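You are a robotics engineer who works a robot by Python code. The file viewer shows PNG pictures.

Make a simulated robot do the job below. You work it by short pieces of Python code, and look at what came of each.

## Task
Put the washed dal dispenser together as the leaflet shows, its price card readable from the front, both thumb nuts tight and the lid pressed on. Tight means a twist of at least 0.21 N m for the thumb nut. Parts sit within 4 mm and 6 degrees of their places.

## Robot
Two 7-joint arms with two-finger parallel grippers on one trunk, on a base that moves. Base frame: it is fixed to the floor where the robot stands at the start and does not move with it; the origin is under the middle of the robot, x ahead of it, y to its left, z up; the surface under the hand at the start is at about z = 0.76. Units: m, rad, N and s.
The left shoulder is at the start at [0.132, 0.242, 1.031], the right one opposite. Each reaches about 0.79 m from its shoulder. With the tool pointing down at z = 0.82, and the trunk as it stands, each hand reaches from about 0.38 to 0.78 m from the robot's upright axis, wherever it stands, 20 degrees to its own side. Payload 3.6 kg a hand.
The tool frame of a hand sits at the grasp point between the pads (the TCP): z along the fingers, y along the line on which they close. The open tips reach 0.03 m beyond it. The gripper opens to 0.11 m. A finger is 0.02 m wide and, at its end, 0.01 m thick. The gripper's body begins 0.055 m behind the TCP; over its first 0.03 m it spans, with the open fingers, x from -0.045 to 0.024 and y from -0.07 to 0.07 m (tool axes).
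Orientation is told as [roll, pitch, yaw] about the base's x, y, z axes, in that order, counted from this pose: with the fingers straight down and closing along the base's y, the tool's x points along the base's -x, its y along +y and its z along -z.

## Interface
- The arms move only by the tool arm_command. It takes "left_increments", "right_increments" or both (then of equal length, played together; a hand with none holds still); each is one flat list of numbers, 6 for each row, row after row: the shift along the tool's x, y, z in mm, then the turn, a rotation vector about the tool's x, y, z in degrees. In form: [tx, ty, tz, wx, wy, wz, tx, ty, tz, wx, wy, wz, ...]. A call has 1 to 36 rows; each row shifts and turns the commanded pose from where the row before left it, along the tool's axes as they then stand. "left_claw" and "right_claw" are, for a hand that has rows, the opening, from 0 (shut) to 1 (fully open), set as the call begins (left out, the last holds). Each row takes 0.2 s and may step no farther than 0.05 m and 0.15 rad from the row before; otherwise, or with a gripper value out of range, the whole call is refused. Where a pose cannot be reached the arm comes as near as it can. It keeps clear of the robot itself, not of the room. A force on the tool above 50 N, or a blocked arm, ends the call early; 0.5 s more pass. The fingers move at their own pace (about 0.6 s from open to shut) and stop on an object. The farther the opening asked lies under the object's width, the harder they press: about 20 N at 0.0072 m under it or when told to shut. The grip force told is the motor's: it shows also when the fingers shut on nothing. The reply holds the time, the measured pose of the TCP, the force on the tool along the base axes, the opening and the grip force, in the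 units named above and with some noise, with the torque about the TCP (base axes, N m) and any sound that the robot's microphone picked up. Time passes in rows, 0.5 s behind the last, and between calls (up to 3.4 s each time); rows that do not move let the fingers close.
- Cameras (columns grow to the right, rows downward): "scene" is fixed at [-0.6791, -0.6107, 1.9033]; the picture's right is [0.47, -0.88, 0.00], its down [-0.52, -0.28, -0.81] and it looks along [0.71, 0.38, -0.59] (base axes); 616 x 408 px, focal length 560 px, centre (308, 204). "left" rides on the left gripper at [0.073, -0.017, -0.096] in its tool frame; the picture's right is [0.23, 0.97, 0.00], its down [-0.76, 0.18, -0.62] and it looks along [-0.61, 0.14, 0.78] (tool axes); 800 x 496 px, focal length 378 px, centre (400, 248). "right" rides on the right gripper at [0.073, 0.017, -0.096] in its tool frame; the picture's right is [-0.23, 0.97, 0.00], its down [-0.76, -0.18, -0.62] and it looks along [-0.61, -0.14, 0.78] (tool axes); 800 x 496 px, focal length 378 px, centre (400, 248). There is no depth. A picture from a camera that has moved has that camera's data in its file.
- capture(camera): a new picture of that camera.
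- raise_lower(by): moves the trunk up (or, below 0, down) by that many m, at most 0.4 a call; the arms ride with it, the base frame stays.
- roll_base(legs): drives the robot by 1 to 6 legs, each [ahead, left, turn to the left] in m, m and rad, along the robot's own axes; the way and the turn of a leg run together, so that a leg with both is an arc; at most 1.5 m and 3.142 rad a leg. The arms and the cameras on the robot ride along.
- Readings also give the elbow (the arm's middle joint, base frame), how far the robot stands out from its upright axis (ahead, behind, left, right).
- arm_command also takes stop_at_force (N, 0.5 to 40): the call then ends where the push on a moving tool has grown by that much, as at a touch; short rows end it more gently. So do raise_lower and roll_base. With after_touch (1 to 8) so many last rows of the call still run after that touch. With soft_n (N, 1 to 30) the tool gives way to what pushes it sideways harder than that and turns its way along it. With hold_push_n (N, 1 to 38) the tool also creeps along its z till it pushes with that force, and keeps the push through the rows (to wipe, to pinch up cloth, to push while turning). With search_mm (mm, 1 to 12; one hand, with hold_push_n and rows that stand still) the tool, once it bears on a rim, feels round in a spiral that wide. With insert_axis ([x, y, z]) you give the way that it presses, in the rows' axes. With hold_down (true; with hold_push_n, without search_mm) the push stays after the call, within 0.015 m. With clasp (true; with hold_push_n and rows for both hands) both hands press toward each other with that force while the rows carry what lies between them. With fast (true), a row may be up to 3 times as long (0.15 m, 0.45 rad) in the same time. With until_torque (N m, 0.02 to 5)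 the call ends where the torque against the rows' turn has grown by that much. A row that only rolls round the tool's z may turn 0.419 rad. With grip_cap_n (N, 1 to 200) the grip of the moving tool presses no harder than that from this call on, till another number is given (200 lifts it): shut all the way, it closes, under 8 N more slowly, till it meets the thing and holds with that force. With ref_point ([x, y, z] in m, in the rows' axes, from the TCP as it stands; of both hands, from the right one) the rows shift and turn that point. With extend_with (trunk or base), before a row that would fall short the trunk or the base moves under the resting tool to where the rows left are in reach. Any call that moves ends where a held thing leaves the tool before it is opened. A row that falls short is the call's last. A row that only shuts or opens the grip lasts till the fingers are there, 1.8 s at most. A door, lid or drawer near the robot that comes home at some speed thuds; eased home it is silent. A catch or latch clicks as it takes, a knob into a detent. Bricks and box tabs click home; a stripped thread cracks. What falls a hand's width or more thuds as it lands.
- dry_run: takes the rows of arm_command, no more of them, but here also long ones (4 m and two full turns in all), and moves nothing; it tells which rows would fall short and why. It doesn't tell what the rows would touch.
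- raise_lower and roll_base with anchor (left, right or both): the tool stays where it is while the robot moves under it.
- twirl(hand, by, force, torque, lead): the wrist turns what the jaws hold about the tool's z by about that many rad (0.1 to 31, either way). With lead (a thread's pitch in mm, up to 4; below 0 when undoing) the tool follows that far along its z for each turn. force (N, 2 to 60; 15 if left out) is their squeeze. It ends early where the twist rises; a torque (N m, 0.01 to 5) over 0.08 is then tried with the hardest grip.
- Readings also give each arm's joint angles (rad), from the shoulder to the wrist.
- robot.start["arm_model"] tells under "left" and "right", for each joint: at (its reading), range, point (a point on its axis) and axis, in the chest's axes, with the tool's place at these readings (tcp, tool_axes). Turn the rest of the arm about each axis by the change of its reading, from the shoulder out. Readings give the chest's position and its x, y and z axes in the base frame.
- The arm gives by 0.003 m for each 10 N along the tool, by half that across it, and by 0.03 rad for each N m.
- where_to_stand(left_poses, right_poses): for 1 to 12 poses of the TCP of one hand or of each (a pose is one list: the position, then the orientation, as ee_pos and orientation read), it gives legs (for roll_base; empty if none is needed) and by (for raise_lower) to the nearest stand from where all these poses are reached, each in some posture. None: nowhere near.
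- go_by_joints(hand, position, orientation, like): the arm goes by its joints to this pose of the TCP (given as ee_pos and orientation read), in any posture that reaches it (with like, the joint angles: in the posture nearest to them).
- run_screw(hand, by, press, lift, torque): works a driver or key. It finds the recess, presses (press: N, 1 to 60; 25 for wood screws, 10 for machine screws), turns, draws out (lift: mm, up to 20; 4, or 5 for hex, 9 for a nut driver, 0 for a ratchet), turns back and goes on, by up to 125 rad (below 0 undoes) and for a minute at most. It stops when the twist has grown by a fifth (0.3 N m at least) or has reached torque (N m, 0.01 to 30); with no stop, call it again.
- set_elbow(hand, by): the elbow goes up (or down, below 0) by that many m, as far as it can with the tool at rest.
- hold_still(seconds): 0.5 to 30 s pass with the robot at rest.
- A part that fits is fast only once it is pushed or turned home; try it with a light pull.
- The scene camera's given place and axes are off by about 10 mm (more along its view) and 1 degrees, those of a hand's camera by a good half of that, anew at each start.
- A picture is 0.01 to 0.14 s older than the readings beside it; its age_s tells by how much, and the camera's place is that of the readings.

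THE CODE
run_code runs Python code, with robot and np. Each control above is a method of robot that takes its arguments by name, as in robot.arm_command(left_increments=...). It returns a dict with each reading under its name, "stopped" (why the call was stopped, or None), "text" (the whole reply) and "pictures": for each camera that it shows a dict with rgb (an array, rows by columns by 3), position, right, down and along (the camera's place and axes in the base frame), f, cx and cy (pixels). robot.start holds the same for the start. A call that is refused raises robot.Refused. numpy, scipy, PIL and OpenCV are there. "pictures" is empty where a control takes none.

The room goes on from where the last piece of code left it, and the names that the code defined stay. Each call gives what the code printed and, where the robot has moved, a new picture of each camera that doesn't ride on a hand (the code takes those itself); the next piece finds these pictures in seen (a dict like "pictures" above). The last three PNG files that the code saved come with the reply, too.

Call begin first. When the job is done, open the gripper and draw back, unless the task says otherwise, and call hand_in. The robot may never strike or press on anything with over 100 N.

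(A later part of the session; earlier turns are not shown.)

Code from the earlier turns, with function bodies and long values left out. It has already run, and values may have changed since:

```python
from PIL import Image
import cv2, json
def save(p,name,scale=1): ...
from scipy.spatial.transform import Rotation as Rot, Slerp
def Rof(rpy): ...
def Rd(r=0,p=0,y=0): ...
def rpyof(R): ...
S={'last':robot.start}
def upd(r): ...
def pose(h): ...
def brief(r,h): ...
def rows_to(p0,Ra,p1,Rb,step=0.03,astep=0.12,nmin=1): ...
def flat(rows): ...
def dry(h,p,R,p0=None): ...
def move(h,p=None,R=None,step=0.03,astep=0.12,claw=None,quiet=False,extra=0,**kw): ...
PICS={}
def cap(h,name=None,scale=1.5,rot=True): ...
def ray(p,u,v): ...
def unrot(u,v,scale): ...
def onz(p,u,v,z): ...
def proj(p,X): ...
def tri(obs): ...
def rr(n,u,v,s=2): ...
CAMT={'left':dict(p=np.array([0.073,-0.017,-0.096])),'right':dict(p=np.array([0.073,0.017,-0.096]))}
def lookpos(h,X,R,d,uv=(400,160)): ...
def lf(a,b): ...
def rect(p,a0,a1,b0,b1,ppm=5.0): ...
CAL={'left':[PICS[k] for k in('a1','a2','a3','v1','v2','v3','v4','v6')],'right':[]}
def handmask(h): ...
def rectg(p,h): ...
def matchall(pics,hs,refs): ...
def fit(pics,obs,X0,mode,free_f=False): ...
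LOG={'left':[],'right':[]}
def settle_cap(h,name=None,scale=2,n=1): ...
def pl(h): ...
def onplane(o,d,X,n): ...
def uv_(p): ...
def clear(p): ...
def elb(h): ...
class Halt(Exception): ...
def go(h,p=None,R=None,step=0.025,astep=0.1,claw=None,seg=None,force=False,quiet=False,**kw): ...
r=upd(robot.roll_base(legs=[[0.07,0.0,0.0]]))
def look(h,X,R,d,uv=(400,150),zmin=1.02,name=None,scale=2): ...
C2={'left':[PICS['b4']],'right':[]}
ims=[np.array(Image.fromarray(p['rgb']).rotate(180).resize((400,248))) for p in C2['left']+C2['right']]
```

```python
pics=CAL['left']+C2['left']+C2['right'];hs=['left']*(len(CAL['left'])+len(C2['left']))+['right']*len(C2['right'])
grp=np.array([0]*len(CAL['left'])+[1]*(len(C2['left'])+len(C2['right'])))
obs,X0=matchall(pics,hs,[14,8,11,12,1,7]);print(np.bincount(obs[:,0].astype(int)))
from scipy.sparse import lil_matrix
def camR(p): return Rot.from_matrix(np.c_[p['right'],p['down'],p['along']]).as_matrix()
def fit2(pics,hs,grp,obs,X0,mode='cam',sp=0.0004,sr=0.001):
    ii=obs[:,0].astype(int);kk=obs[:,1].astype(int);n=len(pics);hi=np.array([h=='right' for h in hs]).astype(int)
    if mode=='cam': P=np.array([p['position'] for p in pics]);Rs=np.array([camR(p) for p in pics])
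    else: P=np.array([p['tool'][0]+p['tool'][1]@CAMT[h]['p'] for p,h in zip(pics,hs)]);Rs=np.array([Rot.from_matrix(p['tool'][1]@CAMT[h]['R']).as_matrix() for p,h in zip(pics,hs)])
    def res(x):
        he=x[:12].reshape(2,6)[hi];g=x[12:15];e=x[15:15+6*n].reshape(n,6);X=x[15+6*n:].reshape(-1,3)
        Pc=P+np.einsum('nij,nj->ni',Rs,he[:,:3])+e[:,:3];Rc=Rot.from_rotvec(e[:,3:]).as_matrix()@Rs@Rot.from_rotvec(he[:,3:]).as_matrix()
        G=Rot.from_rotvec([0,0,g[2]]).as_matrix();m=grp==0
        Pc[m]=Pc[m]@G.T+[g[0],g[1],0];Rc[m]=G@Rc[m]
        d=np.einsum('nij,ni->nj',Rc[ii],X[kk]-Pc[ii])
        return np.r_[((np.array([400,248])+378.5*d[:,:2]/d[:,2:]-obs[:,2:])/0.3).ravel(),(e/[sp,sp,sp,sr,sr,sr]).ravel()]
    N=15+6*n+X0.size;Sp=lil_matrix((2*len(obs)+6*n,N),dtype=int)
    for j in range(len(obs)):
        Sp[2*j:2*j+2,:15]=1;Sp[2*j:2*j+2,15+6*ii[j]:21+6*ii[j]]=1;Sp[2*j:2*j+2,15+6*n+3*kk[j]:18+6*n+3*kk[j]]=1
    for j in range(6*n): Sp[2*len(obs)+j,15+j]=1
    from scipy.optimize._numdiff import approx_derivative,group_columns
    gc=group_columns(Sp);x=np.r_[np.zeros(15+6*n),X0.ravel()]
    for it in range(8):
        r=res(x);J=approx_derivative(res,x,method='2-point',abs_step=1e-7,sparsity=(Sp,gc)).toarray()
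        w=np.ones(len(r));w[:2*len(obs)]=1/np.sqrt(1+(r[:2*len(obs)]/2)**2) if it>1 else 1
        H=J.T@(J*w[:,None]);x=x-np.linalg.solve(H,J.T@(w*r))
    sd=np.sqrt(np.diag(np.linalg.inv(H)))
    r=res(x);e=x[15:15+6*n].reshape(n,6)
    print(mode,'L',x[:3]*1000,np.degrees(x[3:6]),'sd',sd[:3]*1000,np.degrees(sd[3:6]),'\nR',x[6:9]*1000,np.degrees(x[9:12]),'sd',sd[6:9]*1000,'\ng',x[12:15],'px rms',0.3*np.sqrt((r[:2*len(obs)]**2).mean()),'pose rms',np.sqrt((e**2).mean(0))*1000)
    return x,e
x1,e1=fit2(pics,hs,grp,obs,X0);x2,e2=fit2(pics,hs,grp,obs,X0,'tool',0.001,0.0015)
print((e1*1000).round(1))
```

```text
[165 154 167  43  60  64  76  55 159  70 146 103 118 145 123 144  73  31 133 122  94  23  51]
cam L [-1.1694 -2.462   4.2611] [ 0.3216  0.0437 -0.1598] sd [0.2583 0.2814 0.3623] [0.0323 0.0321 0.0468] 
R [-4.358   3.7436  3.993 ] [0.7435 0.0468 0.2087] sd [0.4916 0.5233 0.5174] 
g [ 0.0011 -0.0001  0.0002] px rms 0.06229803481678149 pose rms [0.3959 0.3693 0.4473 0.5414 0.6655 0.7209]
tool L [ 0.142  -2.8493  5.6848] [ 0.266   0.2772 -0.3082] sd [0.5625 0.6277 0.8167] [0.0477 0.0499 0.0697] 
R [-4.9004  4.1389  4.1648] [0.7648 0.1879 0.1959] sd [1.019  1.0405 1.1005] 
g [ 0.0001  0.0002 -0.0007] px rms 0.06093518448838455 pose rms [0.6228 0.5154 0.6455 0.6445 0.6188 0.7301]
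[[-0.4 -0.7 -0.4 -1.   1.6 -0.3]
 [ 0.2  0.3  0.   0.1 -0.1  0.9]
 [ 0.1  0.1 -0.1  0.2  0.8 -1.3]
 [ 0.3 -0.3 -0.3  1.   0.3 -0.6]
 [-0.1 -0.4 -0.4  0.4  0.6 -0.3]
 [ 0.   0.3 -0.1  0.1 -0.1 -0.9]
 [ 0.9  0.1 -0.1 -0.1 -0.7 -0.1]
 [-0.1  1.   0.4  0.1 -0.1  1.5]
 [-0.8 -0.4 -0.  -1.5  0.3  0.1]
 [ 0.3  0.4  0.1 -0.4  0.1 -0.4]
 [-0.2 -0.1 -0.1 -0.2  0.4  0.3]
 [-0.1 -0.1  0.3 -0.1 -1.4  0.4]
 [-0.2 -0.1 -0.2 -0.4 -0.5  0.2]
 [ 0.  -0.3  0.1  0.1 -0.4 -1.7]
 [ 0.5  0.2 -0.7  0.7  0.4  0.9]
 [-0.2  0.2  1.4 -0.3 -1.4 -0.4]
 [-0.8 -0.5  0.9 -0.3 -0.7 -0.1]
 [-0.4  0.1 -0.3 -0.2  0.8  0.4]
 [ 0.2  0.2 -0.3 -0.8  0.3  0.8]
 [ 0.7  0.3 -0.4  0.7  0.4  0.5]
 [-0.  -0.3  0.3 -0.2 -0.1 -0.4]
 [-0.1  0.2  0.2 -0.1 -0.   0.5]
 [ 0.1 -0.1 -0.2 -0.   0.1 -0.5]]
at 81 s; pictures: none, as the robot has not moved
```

```python
allL=[(p['tool'][1].T@(p['position']-p['tool'][0]),p['tool'][1].T@camR(p)) for p in CAL['left']]+LOG['left']
My=np.diag([1.,-1,1]);Mx=np.diag([-1.,1,1])
allL+=[(My@a,My@b@Mx) for a,b in LOG['right']]
mp=np.mean([a for a,b in allL],0);mR=Rot.from_matrix(np.array([b for a,b in allL])).mean().as_matrix()
print(mp,np.std([a for a,b in allL],0),mR,len(allL))
CAMT={'left':dict(p=mp,R=mR),'right':dict(p=My@mp,R=My@mR@Mx)}
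def fuse(p,h,w=0.6):
    pt,Rt=p.get('tool_raw',p['tool']);P0,Rc0=p.get('cam_raw',(p['position'],camR(p)))
    Rt2=Rc0@CAMT[h]['R'].T
    Rf=Rt@Rot.from_rotvec(w*Rot.from_matrix(Rt.T@Rt2).as_rotvec()).as_matrix()
    pf=(1-w)*pt+w*(P0-Rf@CAMT[h]['p'])
    q=dict(p);q['tool_raw']=(pt,Rt);q['cam_raw']=(P0,Rc0);q['tool']=(pf,Rf);q['h']=h
    return q
pf=[fuse(p,h) for p,h in zip(pics,hs)]
x3,e3=fit2(pf,hs,grp,obs,X0,'tool',0.0005,0.001)
HE={}
for h,k in(('left',0),('right',6)):
    HE[h]=(CAMT[h]['p']+CAMT[h]['R']@x3[k:k+3],CAMT[h]['R']@Rot.from_rotvec(x3[k+3:k+6]).as_matrix())
print(HE)
def setcam(q,P,Rc): q['position']=P;q['right'],q['down'],q['along']=Rc.T;return q
def corr(p,h):
    q=fuse(p,h);pt,Rt=q['tool'];return setcam(q,pt+Rt@HE[h][0],Rt@HE[h][1])
def toolcam(h): return setcam(dict(f=378.5,cx=400,cy=248),*HE[h])
def view(p,name,box=None,scale=2,segs=(),pts=(),rot=True,grid=False,gamma=1):
    # box in the rotated picture's native pixels
    a=p['rgb'];a=a[::-1,::-1] if rot else a;Hh,Ww=a.shape[:2]
    x0,y0,x1,y1=box or(0,0,Ww,Hh)
    im=cv2.resize(np.ascontiguousarray(a[y0:y1,x0:x1]),None,fx=scale,fy=scale,interpolation=cv2.INTER_CUBIC)
    if gamma!=1: im=(255*(im/255.)**gamma).astype(np.uint8)
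    def T(X):
        q=proj(p,X);q=np.array([Ww,Hh])-q if rot else q
        return tuple(np.clip(((q-[x0,y0])*scale-0.5)*16,-1e6,1e6).round().astype(int).tolist())
    for s in segs: cv2.line(im,T(s[0]),T(s[1]),s[2] if len(s)>2 else(255,0,0),1,cv2.LINE_AA,4)
    for s in pts: cv2.circle(im,T(s),40,(0,0,255),1,cv2.LINE_AA,4)
    if name: Image.fromarray(im).save(name+'.png')
    return im
def boxsegs(lo,hi,T=None,col=(255,0,0)):
    c=[np.array([x,y,z],float) for x in(lo[0],hi[0]) for y in(lo[1],hi[1]) for z in(lo[2],hi[2])]
    if T: c=[T(k) for k in c]
    return [(c[i],c[j],col) for i in range(8) for j in range(i) if bin(i^j).count('1')==1]
ims=[]
for h,p in(('left',C2['left'][4]),('right',C2['right'][0])):
    q=toolcam(h);q['rgb']=p['rgb']
    ims.append(view(q,None,(100,80,760,400),2.3,boxsegs((-.01,.055,-.04),(.01,.065,.03))+boxsegs((-.01,-.065,-.04),(.01,-.055,.03))))
Image.fromarray(np.vstack(ims)).save('m.png')
```

```text
[ 0.0732 -0.0175 -0.0961] [0.0012 0.001  0.0008] [[ 0.2271 -0.7618 -0.6067]
 [ 0.9739  0.1778  0.1413]
 [ 0.0003 -0.6229  0.7823]] 29
tool L [-0.6854 -2.6163  4.7394] [ 0.2973  0.0678 -0.1439] sd [0.3061 0.3364 0.4326] [0.0333 0.0338 0.0492] 
R [-4.8465  3.883   4.7544] [0.6954 0.0483 0.2116] sd [0.572  0.5995 0.6059] 
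g [ 0.0006  0.0001 -0.0002] px rms 0.061266068658454145 pose rms [0.335  0.3311 0.3233 0.5059 0.3547 0.4351]
{'left': (array([ 0.0722, -0.018 , -0.0908]), array([[ 0.2297, -0.7644, -0.6025],
       [ 0.9733,  0.181 ,  0.1415],
       [ 0.0009, -0.6189,  0.7855]])), 'right': (array([ 0.0684,  0.0114, -0.0948]), array([[-0.2294, -0.7683, -0.5976],
       [ 0.9733, -0.1831, -0.1383],
       [-0.0032, -0.6134,  0.7898]]))}
at 81 s; pictures: m.png
```

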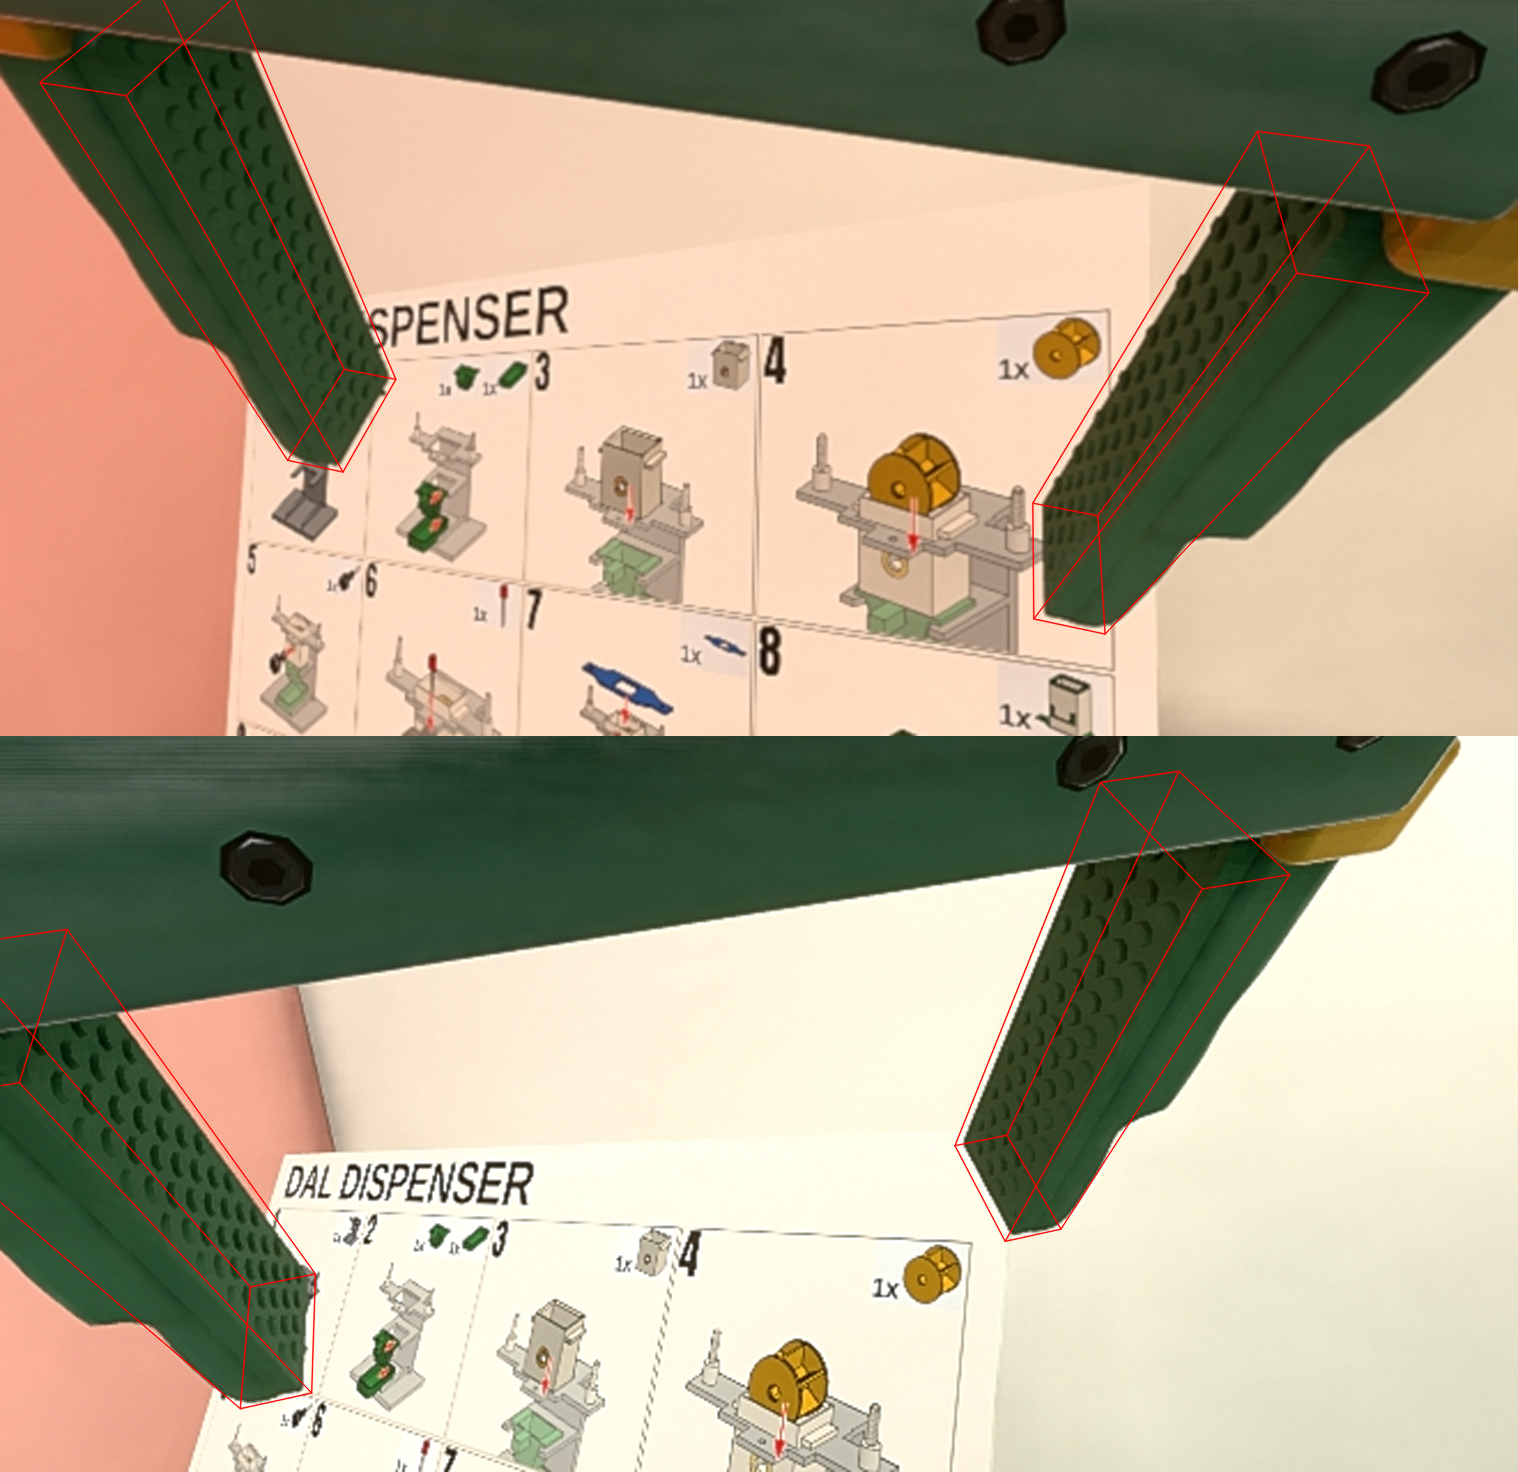

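```python
def snap(h,name=None,scale=2,show=True,n=1):
    upd(robot.hold_still(seconds=0.5))
    p=cap(h)
    if n>1:
        a=[p['rgb'].astype(np.float32)]+[robot.capture(camera=h)['pictures'][h]['rgb'].astype(np.float32) for i in range(n-1)]
        p['rgb']=np.mean(a,0).round().astype(np.uint8)
    q=corr(p,h);q['w']=S['last'][h+'_grip_width'];S[h+'_fused']=q['tool']
    if name:
        PICS[name]=q
        if show: view(q,name,scale=scale)
    return q
CAMT0=CAMT
def lookpos(h,X,R,d,uv=(400,160)):
    dc=np.array([(uv[0]-400)/378.5,(uv[1]-248)/378.5,1]);dc/=np.linalg.norm(dc)
    cam=np.array(X)-d*(R@HE[h][1]@dc)
    return cam-R@HE[h][0],cam
def lookat(h,X,R,d,name,uv=(400,150),zmin=0.85,show=True,scale=2):
    p,c=lookpos(h,X,R,d,uv);assert p[2]>=zmin,p
    go(h,p,R);return snap(h,name,scale,show,n=3)
go('right',[0.52,-0.08,1.12],Rd(0,0,0))
SC=np.array([0.61,0.44,0.92])
lookat('left',SC,Rd(0,10,-25),0.235,'d1',zmin=1.02)
lookat('left',SC-[0,0,0.05],Rd(0,-22,-25),0.25,'d2',zmin=0.97)
lookat('left',SC-[0,0,0.04],Rd(0,-15,25),0.25,'d3',zmin=0.97)
```

```text
right t 84.5 pos [0.5189, -0.0802, 1.1201] rpy [ 0.1  0.  -0.1] F [1.1, 0.5, 0.3] T [-0.01, 0.01, 0.02] w 0.1102 gf 0.0 stopped: None
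   elbow [ 0.3895 -0.3377  1.32  ] 0.15224435725009072 q [2.492, 0.405, -1.906, 1.747, -1.468, 1.761, -2.496]
left t 86.5 pos [0.6119, 0.4383, 1.048] rpy [ -0.5   9.6 -24.8] F [0.6, 0.2, 0.2] T [-0.02, 0.02, -0.05] w 0.1102 gf 0.1 stopped: None
   elbow [0.3606 0.4806 1.171 ] 0.23571719208213515 q [1.958, 0.956, -1.532, 1.237, 2.625, -2.559, 0.885]
left t 88.8 pos [0.5389, 0.4659, 0.9865] rpy [  0.1 -21.9 -25.2] F [1.1, 0.7, 0.1] T [0.01, -0.05, -0.01] w 0.1102 gf 0.1 stopped: None
Traceback (most recent call last):
  File "code23", line 24, in <module>
    lookat('left',SC-[0,0,0.05],Rd(0,-22,-25),0.25,'d2',zmin=0.97)
    ~~~~~~^^^^^^^^^^^^^^^^^^^^^^^^^^^^^^^^^^^^^^^^^^^^^^^^^^^^^^^^
  File "code23", line 20, in lookat
    go(h,p,R);return snap(h,name,scale,show,n=3)
    ~~^^^^^^^
  File "code16", line 27, in go
    if c<0.08 and c<c0-0.002: brief(r,h);raise Halt('elbow near shelf %s'%(elb(h),))
                                         ^^^^^^^^^^^^^^^^^^^^^^^^^^^^^^^^^^^^^^^^^^^
Halt: elbow near shelf (array([0.1902, 0.5519, 1.1371]), np.float64(0.06290487433188312))
at 89 s; pictures: scene, d1.png
```

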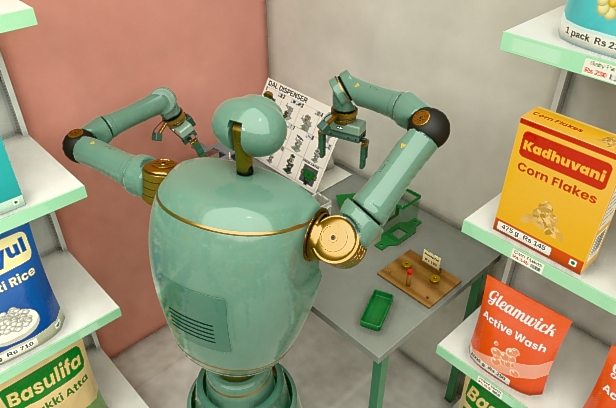

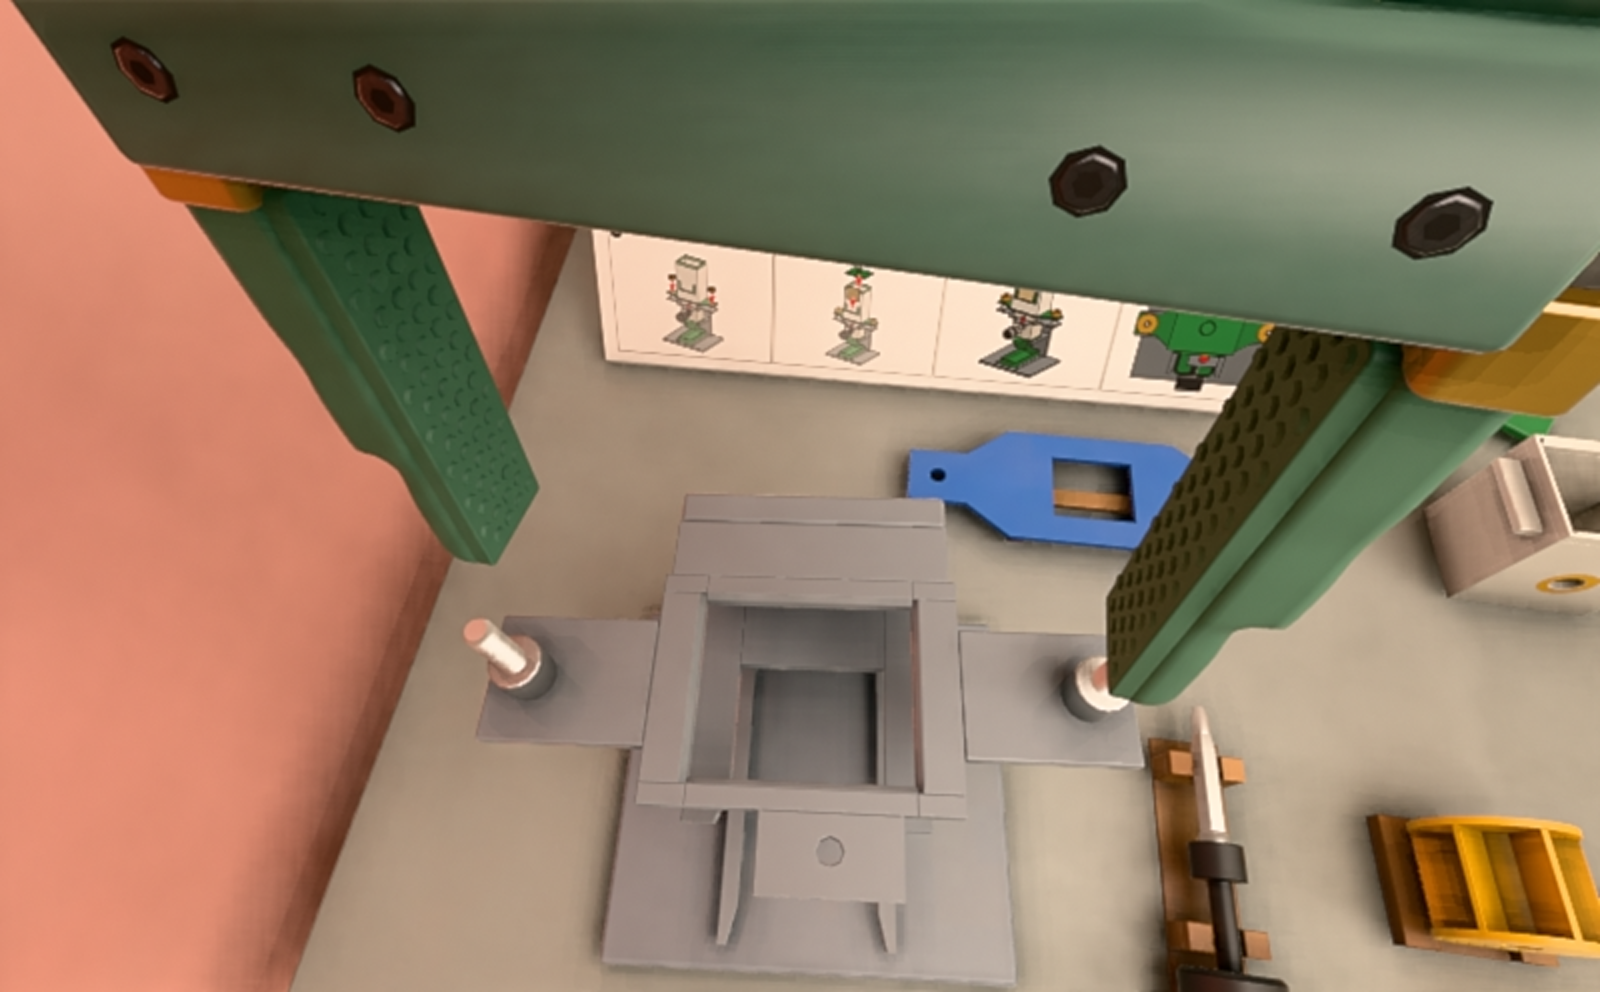

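```python
r=upd(robot.set_elbow(hand='left',by=0.15));print(r['stopped'],elb('left'),r['left_joint angles'])
AM=robot.start['arm_model']
def chest(r=None):
    r=r or S['last'];return np.array(r['chest position']),np.array(r['chest axes']).T
def rod(a,t):
    K=np.array([[0,-a[2],a[1]],[a[2],0,-a[0]],[-a[1],a[0],0]]);return np.eye(3)+np.sin(t)*K+(1-np.cos(t))*K@K
AMn={h:dict(at=np.array(AM[h]['at']),pt=np.array(AM[h]['point']),ax=np.array([np.array(a)/np.linalg.norm(a) for a in AM[h]['axis']]),rg=np.array(AM[h]['range']),tcp=np.array(AM[h]['tcp']),Rt=np.array(AM[h]['tool_axes']).T) for h in('left','right')}
def fk(h,q,ch=None):
    m=AMn[h];t,Rc=ch or chest();pts=[];axs=[];R=Rc.copy();t=t.copy()
    for i in range(7):
        pts.append(R@m['pt'][i]+t);axs.append(R@m['ax'][i])
        Ri=rod(m['ax'][i],q[i]-m['at'][i]);t=t+R@(m['pt'][i]-Ri@m['pt'][i]);R=R@Ri
    return R@m['tcp']+t,R@m['Rt'],np.array(pts),np.array(axs)
for h in('left','right'):
    p,R_,pts,axs=fk(h,S['last'][h+'_joint angles']);print(p-pose(h)[0],np.degrees(Rot.from_matrix(R_.T@pose(h)[1]).as_rotvec()),pts[3]-S['last'][h+'_elbow'])
def jac(p,pts,axs): return np.vstack([np.cross(axs,p-pts).T,axs.T])
def ik(h,p,R,q0,ch=None,it=60,clip=True):
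    q=np.array(q0,float);rg=AMn[h]['rg']
    for i in range(it):
        a,b,pts,axs=fk(h,q,ch);e=np.r_[p-a,0.3*Rot.from_matrix(R@b.T).as_rotvec()]
        if np.linalg.norm(e)<2e-4: return q,True,pts
        J=jac(a,pts,axs);J[3:]*=0.3
        dq=J.T@np.linalg.solve(J@J.T+1e-4*np.eye(6),e);dq*=min(1,0.4/np.abs(dq).max())
        q=q+dq
        if clip: q=np.clip(q,rg[:,0],rg[:,1])
    return q,False,pts
def margin(h,q): rg=AMn[h]['rg'];return np.minimum(q-rg[:,0],rg[:,1]-q).min()
def postures(h,p,R,n=60,ch=None):
    rg=AMn[h]['rg'];out=[];rng=np.random.default_rng(0)
    for i in range(n):
        q,ok,pts=ik(h,np.array(p,float),R,rng.uniform(rg[:,0],rg[:,1]),ch)
        if ok: out.append((q,pts[3],clear(pts[3]),margin(h,q)))
    return sorted(out,key=lambda o:-o[1][2])
for o in postures('left',*pose('left'),100)[:25]: print(o[0].round(2),o[1].round(3),round(o[2],3),round(o[3],2))
```

```text
None (array([0.1945, 0.5539, 1.1351]), np.float64(0.06330267003067147)) [1.525, 1.567, -1.229, 1.868, 2.098, -1.532, 0.309]
[-0.0006 -0.0001  0.0011] [ 0.0533  0.0081 -0.045 ] [-0.0023 -0.      0.0008]
[-0.0005 -0.0003  0.0003] [ 0.0647 -0.0089 -0.0538] [-0.0007 -0.0019  0.0034]
[2.71 0.21 2.43 1.87 0.75 0.87 1.03] [0.355 0.326 1.364] 0.286 0.14
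[-0.16  2.55 -0.44  1.87 -0.12  0.57  1.85] [0.274 0.427 1.36 ] 0.184 0.02
[2.58 0.08 2.29 1.87 0.91 1.08 0.84] [0.388 0.288 1.345] 0.338 0.27
[-0.07  2.38 -0.35  1.87  2.86 -0.62 -0.6 ] [0.246 0.464 1.338] 0.169 0.0
[ 2.52  0.03  2.24  1.87 -1.55 -1.17 -1.72] [0.4   0.274 1.334] 0.358 0.33
[-0.05  2.34 -0.33  1.87 -0.7   0.65  2.29] [0.24  0.472 1.331] 0.168 0.22
[ 2.2  -0.15  1.91  1.87 -1.08 -1.66 -1.61] [0.449 0.223 1.256] 0.44 0.25
[ 2.2  -0.15  1.91  1.87 -1.07 -1.67 -1.61] [0.449 0.223 1.255] 0.44 0.25
[ 0.19  1.77 -0.05  1.87  2.16 -1.27  0.18] [0.192 0.548 1.192] 0.113 0.65
[ 1.88 -0.2   1.59  1.87 -0.6  -2.15 -1.33] [0.47  0.206 1.168] 0.44 0.2
[ 1.8  -0.2   1.51  1.87  1.03  2.28  0.26] [0.472 0.207 1.146] 0.438 0.2
[-0.23  1.58  0.51  1.87  2.1  -1.51  0.3 ] [0.192 0.554 1.139] 0.065 0.65
[ 2.85  1.56 -2.57  1.87  2.1  -1.52  0.3 ] [0.192 0.554 1.138] 0.065 0.0
[ 2.85  1.56 -2.57  1.87  2.1  -1.52  0.3 ] [0.192 0.554 1.138] 0.065 0.0
[ 2.85  1.56 -2.57  1.87  2.1  -1.52  0.3 ] [0.192 0.554 1.138] 0.065 0.0
[ 2.85  1.56 -2.57  1.87 -1.93  1.51  2.56] [0.192 0.554 1.138] 0.065 0.0
[-0.38  1.58  0.67  1.87  2.1  -1.52  0.3 ] [0.192 0.554 1.138] 0.064 0.65
[-0.43  1.58  0.72  1.87  2.1  -1.52  0.3 ] [0.192 0.554 1.138] 0.064 0.65
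[ 2.68  1.56 -2.39  1.87  2.1  -1.52  0.3 ] [0.192 0.554 1.138] 0.064 0.17
[-0.56  1.58  0.85  1.87  2.1  -1.52  0.3 ] [0.193 0.554 1.137] 0.064 0.59
[-0.64  1.58  0.93  1.87 -1.93  1.52  2.56] [0.192 0.554 1.137] 0.064 0.44
[ 2.43  1.56 -2.14  1.87  2.1  -1.52  0.3 ] [0.193 0.554 1.137] 0.064 0.42
[-0.86  1.58  1.15  1.87 -1.93  1.52  2.56] [0.192 0.554 1.137] 0.063 0.29
[-1.03  1.58  1.32  1.87  2.1  -1.52  0.3 ] [0.193 0.554 1.137] 0.063 0.12
[-1.15  1.58  1.44  1.87 -1.94  1.52  2.56] [0.193 0.554 1.136] 0.063 0.0
at 89 s; pictures: scene
```

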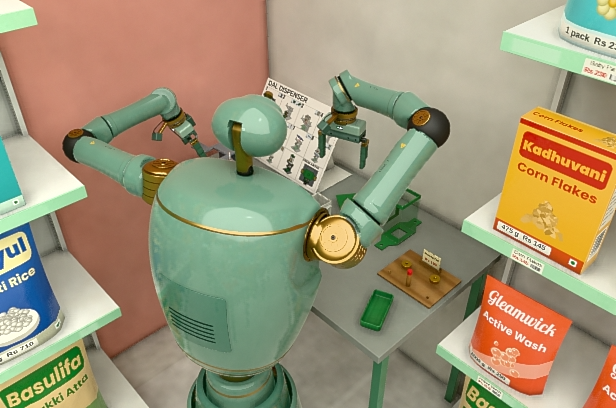

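```python
fw=np.array([np.cos(np.radians(-15)),np.sin(np.radians(-15)),0]);C0=np.array([0.61,0.44,0])
KEY=dict(tray=(C0-0.19*fw+[0,0,0.80],Rd(0,-30,-15)),spout=(C0-0.13*fw+[0,0,0.85],Rd(0,-40,-15)),shaft=(C0-0.17*fw+[0,0,0.89],Rd(0,0,-15)),top=(C0+[0,0,0.96],Rd(0,0,-15)),lid=(C0+[0,0,1.15],Rd(0,0,-15)))
for k,(p,R_) in KEY.items():
    print(k);seenk=set()
    for o in postures('left',p,R_,150):
        q=o[0];key=(round(q[2]*2.5),q[5]>0,q[1]>1.57)
        if key in seenk or o[1][2]<0.95 or q[2]>0.5 or (q[0]<1 and q[1]<1.57): continue
        seenk.add(key);print('  ',q.round(2),o[1].round(3),round(o[2],3),round(o[3],2))
```

```text
tray
   [-0.56  2.27 -0.63  2.04 -1.14 -0.56 -3.  ] [0.307 0.492 1.252] 0.235 0.0
   [-0.66  2.35 -0.64  2.04  1.69  0.69 -0.11] [0.335 0.475 1.251] 0.258 0.21
   [ 0.26  1.87 -1.    2.04  0.89 -0.13  0.7 ] [0.173 0.547 1.202] 0.119 0.47
   [ 0.46  1.84 -1.14  2.04 -2.1   0.19 -2.79] [0.159 0.55  1.192] 0.107 0.21
   [ 0.86  1.81 -1.46  2.04  1.31 -0.31  0.27] [0.136 0.552 1.171] 0.086 0.47
   [ 1.61  1.85 -2.06  2.04  1.42 -0.54  0.15] [0.099 0.549 1.129] 0.044 0.47
   [ 1.82  1.89 -2.21  2.04 -2.02  0.63  2.95] [0.088 0.546 1.112] 0.027 0.05
   [ 2.    1.94 -2.32  2.04  1.46 -0.72  0.11] [0.076 0.541 1.092] 0.007 0.24
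spout
   [-0.58  2.44 -0.62  2.05  1.65  0.81 -0.05] [0.339 0.455 1.279] 0.275 0.12
   [-0.45  2.31 -0.6   2.05  1.69  0.62 -0.08] [0.302 0.483 1.277] 0.245 0.25
   [-0.69  2.57 -0.66  2.05 -0.97 -1.   -2.65] [0.372 0.426 1.274] 0.309 0.0
   [-0.37  2.23 -0.6   2.05 -1.17 -0.5  -3.  ] [0.277 0.499 1.271] 0.23 0.0
   [ 0.53  1.83 -1.05  2.05 -2.09  0.17 -2.76] [0.157 0.55  1.191] 0.106 0.25
   [ 0.91  1.8  -1.35  2.05  1.31 -0.29  0.3 ] [0.139 0.553 1.169] 0.084 0.46
   [ 1.13  1.79 -1.53  2.05  1.36 -0.34  0.25] [0.131 0.553 1.157] 0.072 0.46
   [ 1.59  1.81 -1.91  2.05  1.42 -0.47  0.2 ] [0.115 0.552 1.132] 0.047 0.46
   [ 2.09  1.88 -2.28  2.05  1.46 -0.65  0.15] [0.096 0.546 1.092] 0.007 0.28
   [ 2.16  1.9  -2.33  2.05 -2.03  0.69  2.93] [0.093 0.544 1.084] 0.0 0.07
shaft
   [-0.37  2.56 -0.49  1.98  2.86 -0.48 -0.5 ] [0.319 0.425 1.333] 0.235 0.0
   [ 0.8   1.66 -0.84  1.99 -2.06  1.58  2.77] [0.174 0.555 1.15 ] 0.068 0.23
   [ 0.88  1.66 -0.91  1.98  2.01 -1.6   0.57] [0.173 0.555 1.148] 0.065 0.53
   [ 1.05  1.65 -1.07  1.98  2.01 -1.62  0.58] [0.172 0.555 1.143] 0.06 0.53
   [ 1.41  1.64 -1.41  1.99 -2.13  1.66  2.74] [0.171 0.555 1.135] 0.052 0.26
   [ 1.59  1.64 -1.57  1.98  2.01 -1.67  0.6 ] [0.17  0.555 1.132] 0.049 0.53
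   [ 2.08  1.65 -2.04  1.98  2.01 -1.73  0.62] [0.168 0.555 1.121] 0.039 0.52
   [ 2.67  1.7  -2.57  1.98  2.02 -1.84  0.66] [0.165 0.553 1.098] 0.017 0.0
   [ 2.67  1.7  -2.57  1.99 -2.29  1.84  2.64] [0.165 0.553 1.098] 0.017 0.0
top
   [-0.57  2.57  0.03  1.43 -0.83  1.09  2.53] [0.365 0.411 1.301] 0.292 0.0
   [-0.57  2.54  0.06  1.43  2.86 -1.11  0.01] [0.363 0.416 1.299] 0.291 0.0
   [-0.59  2.44  0.2   1.43  2.71 -1.2   0.14] [0.353 0.439 1.283] 0.286 0.13
   [-0.65  2.31  0.4   1.43 -1.34  1.33  2.69] [0.343 0.465 1.259] 0.27 0.26
   [ 2.42  0.92 -2.57  1.43  2.45 -1.44  0.39] [0.337 0.48  1.237] 0.249 0.0
   [ 2.42  0.92 -2.57  1.43 -1.52  1.44  2.7 ] [0.337 0.48  1.237] 0.249 0.0
   [ 2.07  1.08 -1.96  1.43  2.28 -1.77  0.61] [0.329 0.504 1.174] 0.203 0.58
   [ 1.76  1.1  -1.51  1.43 -2.24  1.99  2.56] [0.329 0.507 1.134] 0.187 0.45
   [ 1.57  1.08 -1.22  1.43 -2.43  2.14  2.47] [0.331 0.504 1.109] 0.185 0.44
   [ 1.52  1.07 -1.15  1.43  2.19 -2.18  0.83] [0.331 0.503 1.102] 0.186 0.67
   [ 1.36  1.03 -0.91  1.43 -2.69  2.34  2.32] [0.335 0.497 1.079] 0.19 0.17
   [ 1.28  0.99 -0.76  1.43  2.19 -2.46  0.98] [0.338 0.491 1.063] 0.195 0.4
   [ 1.18  0.91 -0.57  1.43  2.24 -2.67  1.1 ] [0.344 0.479 1.041] 0.205 0.19
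lid
   [ 2.7   0.76 -2.57  1.17 -1.56  1.97  2.33] [0.322 0.445 1.309] 0.246 0.0
   [ 2.64  0.82 -2.42  1.17  2.83 -2.06  0.58] [0.324 0.455 1.295] 0.254 0.04
   [ 2.4   0.92 -1.93  1.17  2.74 -2.37  0.85] [0.337 0.474 1.249] 0.258 0.12
   [ 2.19  0.94 -1.55  1.17 -2.59  2.66  2.02] [0.35  0.477 1.218] 0.249 0.2
   [ 2.16  0.94 -1.5   1.17  2.8  -2.71  1.15] [0.352 0.477 1.214] 0.249 0.07
   [ 2.1   0.94 -1.4   1.17  2.86 -2.83  1.26] [0.356 0.476 1.206] 0.248 0.01
   [ 2.1   0.94 -1.39  1.17 -2.83  2.84  1.86] [0.356 0.476 1.205] 0.248 0.02
at 89 s; pictures: none, as the robot has not moved
```

```python
def simq(h,p1,R1,q=None,ch=None,p0=None,Ra=None):
    q=np.array(S['last'][h+'_joint angles']) if q is None else q
    a,b,_,_=fk(h,q,ch);out=[]
    rv=Rot.from_matrix(b.T@R1).as_rotvec();n=max(2,int(max(np.linalg.norm(p1-a)/0.02,np.linalg.norm(rv)/0.08)))
    for i in range(1,n+1):
        q,ok,pts=ik(h,a+(p1-a)*i/n,b@Rot.from_rotvec(rv*i/n).as_matrix(),q,ch);out.append((q,ok,pts[3],clear(pts[3])))
    return out
def go(h,p=None,R=None,step=0.025,astep=0.1,claw=None,seg=None,force=False,quiet=False,**kw):
    a,b=pose(h)
    p=a if p is None else np.array(p,float); R=b if R is None else R
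    t=dry(h,p,R)
    if not t.startswith('every') and not force: raise Halt(t)
    cmin=min(o[3] for o in simq(h,p,R));c00=elb(h)[1]
    if cmin<0.075 and cmin<c00-0.003: raise Halt('predicted elbow clearance %.3f'%cmin)
    rows=rows_to(a,b,p,R,step,astep);i=0
    while i<len(rows):
        c0=elb(h)[1]
        n=seg or int(np.clip((c0-0.07)/0.035 if cmin<0.2 else 8,1,12))
        args={h+'_increments':flat(rows[i:i+n])};i+=n
        if claw is not None: args[h+'_claw']=claw
        r=upd(robot.arm_command(**args,**kw))
        if r['stopped']: brief(r,h);raise Halt(r['stopped'])
        c=elb(h)[1]
        if c<0.08 and c<c0-0.002: brief(r,h);raise Halt('elbow near shelf %s'%(elb(h),))
        if 'leant' in r['text']: print(r['text']);raise Halt('leant')
    if not quiet: brief(r,h);print('   elbow',elb(h)[0],round(elb(h)[1],3),'q',r[h+'_joint angles'])
    return r
snap('left','d2',n=3)
go('left',[0.58,0.42,1.06],Rd(0,-10,-15))
def chestfor(bx,by,hd,z):
    x=np.interp(z,[1.037,1.134,1.3],[0.113,0.072,0.0]);pt=np.interp(z,[1.037,1.134,1.3],[0.3186,0.2,0.0])
    Rz=Rot.from_euler('z',hd,degrees=True).as_matrix()
    return np.array([bx,by,z])+Rz@[x,0,0],Rz@Rot.from_euler('y',pt).as_matrix()
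def ik3(h,p,R,q3,ch,q0):
    rg=AMn[h]['rg'].copy();AMn[h]['rg'][2]=[q3,q3]
    q=np.array(q0,float);q[2]=q3
    try: q,ok,pts=ik(h,p,R,q,ch,it=150)
    finally: AMn[h]['rg']=rg
    return q,ok,pts
KEY['tray']=(C0-0.12*fw+[0,0,0.81],Rd(0,-30,-15));KEY['spout']=(C0-0.135*fw+[0,0,0.85],Rd(0,-35,-15));KEY['shaft']=(C0-0.16*fw+[0,0,0.90],Rd(0,0,-15))
for b in[(0.07,0,0,1.134),(0.07,0,0,1.26),(0.07,-0.1,0,1.134),(0.07,-0.05,-20,1.134),(0.07,-0.05,-20,1.24),(0.07,-0.08,-30,1.2),(0.09,0.0,-25,1.26)]:
    ch=chestfor(*b);print(b)
    for k,(p,R_) in KEY.items():
        s=''
        for q3 in(-1.2,-1.7,-2.2):
            q,ok,pts=ik3('left',p,R_,q3,ch,[1.5,1.1,-1.5,1.6,2.2,-1.6,0.6]);s+=' | %s %.3f q1 %.2f q2 %.2f q6 %.2f'%(ok,clear(pts[3]),q[0],q[1],q[5])
        print('  ',k,s)
```

```text
left t 92.8 pos [0.5804, 0.4227, 1.0619] rpy [ -0.1 -10.  -14.6] F [-1.3, 0.4, -0.6] T [-0.01, -0.01, 0.02] w 0.1102 gf 0.1 stopped: None
   elbow [0.2941 0.5279 1.1473] 0.155 q [1.826, 1.229, -1.274, 1.676, 2.354, -2.173, 0.96]
(0.07, 0, 0, 1.134)
   tray  | True 0.053 q1 0.80 q2 1.66 q6 -0.55 | True 0.041 q1 1.34 q2 1.65 q6 -0.60 | True 0.027 q1 1.88 q2 1.67 q6 -0.67
   spout  | True 0.089 q1 0.79 q2 1.80 q6 -0.40 | True 0.056 q1 1.40 q2 1.79 q6 -0.57 | True 0.012 q1 2.03 q2 1.85 q6 -0.77
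   shaft  | True 0.053 q1 1.25 q2 1.61 q6 -1.71 | True 0.047 q1 1.77 q2 1.61 q6 -1.74 | True 0.041 q1 2.29 q2 1.62 q6 -1.78
   top  | True 0.185 q1 1.56 q2 1.08 q6 -2.16 | True 0.192 q1 1.90 q2 1.10 q6 -1.91 | True 0.215 q1 2.23 q2 1.03 q6 -1.66
   lid  | False 0.245 q1 2.09 q2 0.94 q6 -2.86 | True 0.252 q1 2.28 q2 0.93 q6 -2.54 | True 0.271 q1 2.55 q2 0.87 q6 -2.20
(0.07, 0, 0, 1.26)
   tray  | True 0.077 q1 0.57 q2 1.24 q6 -0.46 | True 0.108 q1 0.95 q2 1.26 q6 -0.32 | True 0.143 q1 1.32 q2 1.21 q6 -0.16
   spout  | True 0.106 q1 0.54 q2 1.39 q6 -0.34 | True 0.123 q1 0.97 q2 1.40 q6 -0.25 | True 0.143 q1 1.39 q2 1.37 q6 -0.15
   shaft  | True 0.117 q1 0.87 q2 1.31 q6 -1.45 | True 0.145 q1 1.27 q2 1.33 q6 -1.31 | True 0.176 q1 1.67 q2 1.28 q6 -1.16
   top  | True 0.214 q1 1.22 q2 0.83 q6 -1.80 | True 0.240 q1 1.47 q2 0.85 q6 -1.57 | True 0.278 q1 1.71 q2 0.79 q6 -1.34
   lid  | True 0.267 q1 1.59 q2 0.86 q6 -2.37 | True 0.245 q1 1.84 q2 0.88 q6 -2.07 | True 0.221 q1 2.09 q2 0.81 q6 -1.81
(0.07, -0.1, 0, 1.134)
   tray  | True 0.070 q1 0.78 q2 1.67 q6 -0.55 | True 0.056 q1 1.34 q2 1.66 q6 -0.62 | True 0.039 q1 1.91 q2 1.69 q6 -0.69
   spout  | True 0.094 q1 0.76 q2 1.81 q6 -0.46 | True 0.057 q1 1.41 q2 1.79 q6 -0.62 | True 0.024 q1 2.10 q2 1.86 q6 -0.84
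   shaft  | True 0.070 q1 1.24 q2 1.64 q6 -1.69 | True 0.062 q1 1.77 q2 1.64 q6 -1.74 | True 0.054 q1 2.32 q2 1.65 q6 -1.80
   top  | True 0.210 q1 1.59 q2 1.10 q6 -2.14 | True 0.214 q1 1.89 q2 1.12 q6 -1.92 | True 0.232 q1 2.18 q2 1.07 q6 -1.71
   lid  | False 0.286 q1 2.11 q2 0.90 q6 -2.86 | True 0.286 q1 2.26 q2 0.91 q6 -2.58 | True 0.298 q1 2.46 q2 0.86 q6 -2.30
(0.07, -0.05, -20, 1.134)
   tray  | False 0.193 q1 1.03 q2 2.41 q6 -0.12 | False 0.173 q1 1.05 q2 2.11 q6 -0.24 | False 0.029 q1 1.90 q2 2.33 q6 -0.82
   spout  | False 0.164 q1 1.30 q2 2.57 q6 -0.29 | False 0.160 q1 1.16 q2 2.27 q6 -0.32 | False 0.083 q1 1.53 q2 2.38 q6 -0.57
   shaft  | False 0.263 q1 0.20 q2 2.34 q6 -0.60 | True 0.063 q1 1.77 q2 2.23 q6 -1.74 | False 0.071 q1 2.41 q2 2.38 q6 -2.58
   top  | True 0.203 q1 1.37 q2 1.76 q6 -1.89 | True 0.197 q1 2.01 q2 1.75 q6 -2.07 | True 0.202 q1 2.69 q2 1.80 q6 -2.32
   lid  | False 0.383 q1 2.44 q2 0.89 q6 -2.86 | False 0.432 q1 0.69 q2 -0.40 q6 -1.80 | False 0.402 q1 -1.15 q2 -0.40 q6 -1.49
(0.07, -0.05, -20, 1.24)
   tray  | False 0.107 q1 1.55 q2 2.57 q6 -0.36 | True 0.228 q1 0.52 q2 1.68 q6 0.27 | False 0.186 q1 1.46 q2 1.82 q6 -0.13
   spout  | True 0.263 q1 -0.21 q2 1.82 q6 0.61 | True 0.238 q1 0.46 q2 1.80 q6 0.42 | False 0.171 q1 1.45 q2 1.97 q6 -0.17
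   shaft  | True 0.215 q1 0.20 q2 1.95 q6 -0.63 | True 0.209 q1 1.02 q2 1.91 q6 -0.97 | True 0.103 q1 2.01 q2 2.09 q6 -1.55
   top  | True 0.248 q1 0.99 q2 1.56 q6 -1.54 | True 0.250 q1 1.48 q2 1.56 q6 -1.53 | True 0.251 q1 1.97 q2 1.56 q6 -1.52
   lid  | True 0.264 q1 1.62 q2 1.54 q6 -2.45 | True 0.265 q1 2.10 q2 1.55 q6 -2.42 | True 0.267 q1 2.58 q2 1.54 q6 -2.39
(0.07, -0.08, -30, 1.2)
   tray  | False 0.223 q1 2.97 q2 2.57 q6 -2.28 | False 0.178 q1 2.71 q2 2.57 q6 -1.73 | True 0.092 q1 2.07 q2 2.50 q6 -0.89
   spout  | False 0.223 q1 2.97 q2 2.57 q6 -2.37 | False 0.135 q1 2.49 q2 2.57 q6 -1.56 | False 0.111 q1 1.75 q2 2.45 q6 -0.64
   shaft  | False 0.175 q1 2.76 q2 2.57 q6 -2.86 | False 0.269 q1 0.49 q2 2.13 q6 -0.60 | False 0.196 q1 0.96 q2 2.32 q6 -0.93
   top  | True 0.310 q1 0.56 q2 1.97 q6 -1.18 | True 0.242 q1 1.63 q2 1.92 q6 -1.67 | False 0.244 q1 2.83 q2 2.12 q6 -2.52
   lid  | False 0.273 q1 1.77 q2 1.81 q6 -2.86 | False 0.394 q1 -1.15 q2 1.97 q6 -2.86 | False 0.098 q1 -1.07 q2 0.92 q6 -2.86
(0.09, 0.0, -25, 1.26)
   tray  | False 0.099 q1 1.79 q2 2.57 q6 -0.35 | False 0.264 q1 0.34 q2 1.67 q6 -0.44 | False 0.200 q1 1.50 q2 1.99 q6 -0.05
   spout  | False 0.097 q1 1.62 q2 2.57 q6 -0.03 | False 0.147 q1 1.32 q2 2.35 q6 -0.09 | False 0.187 q1 1.49 q2 2.13 q6 -0.01
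   shaft  | True 0.255 q1 -0.09 q2 2.01 q6 -0.28 | True 0.198 q1 0.75 q2 1.97 q6 -0.68 | False 0.137 q1 1.81 q2 2.20 q6 -1.38
   top  | True 0.264 q1 0.77 q2 1.71 q6 -1.29 | True 0.263 q1 1.36 q2 1.70 q6 -1.40 | True 0.244 q1 1.96 q2 1.74 q6 -1.53
   lid  | True 0.263 q1 1.48 q2 1.74 q6 -2.26 | True 0.255 q1 2.09 q2 1.73 q6 -2.46 | True 0.247 q1 2.73 q2 1.78 q6 -2.79
at 93 s; pictures: scene, d2.png
```

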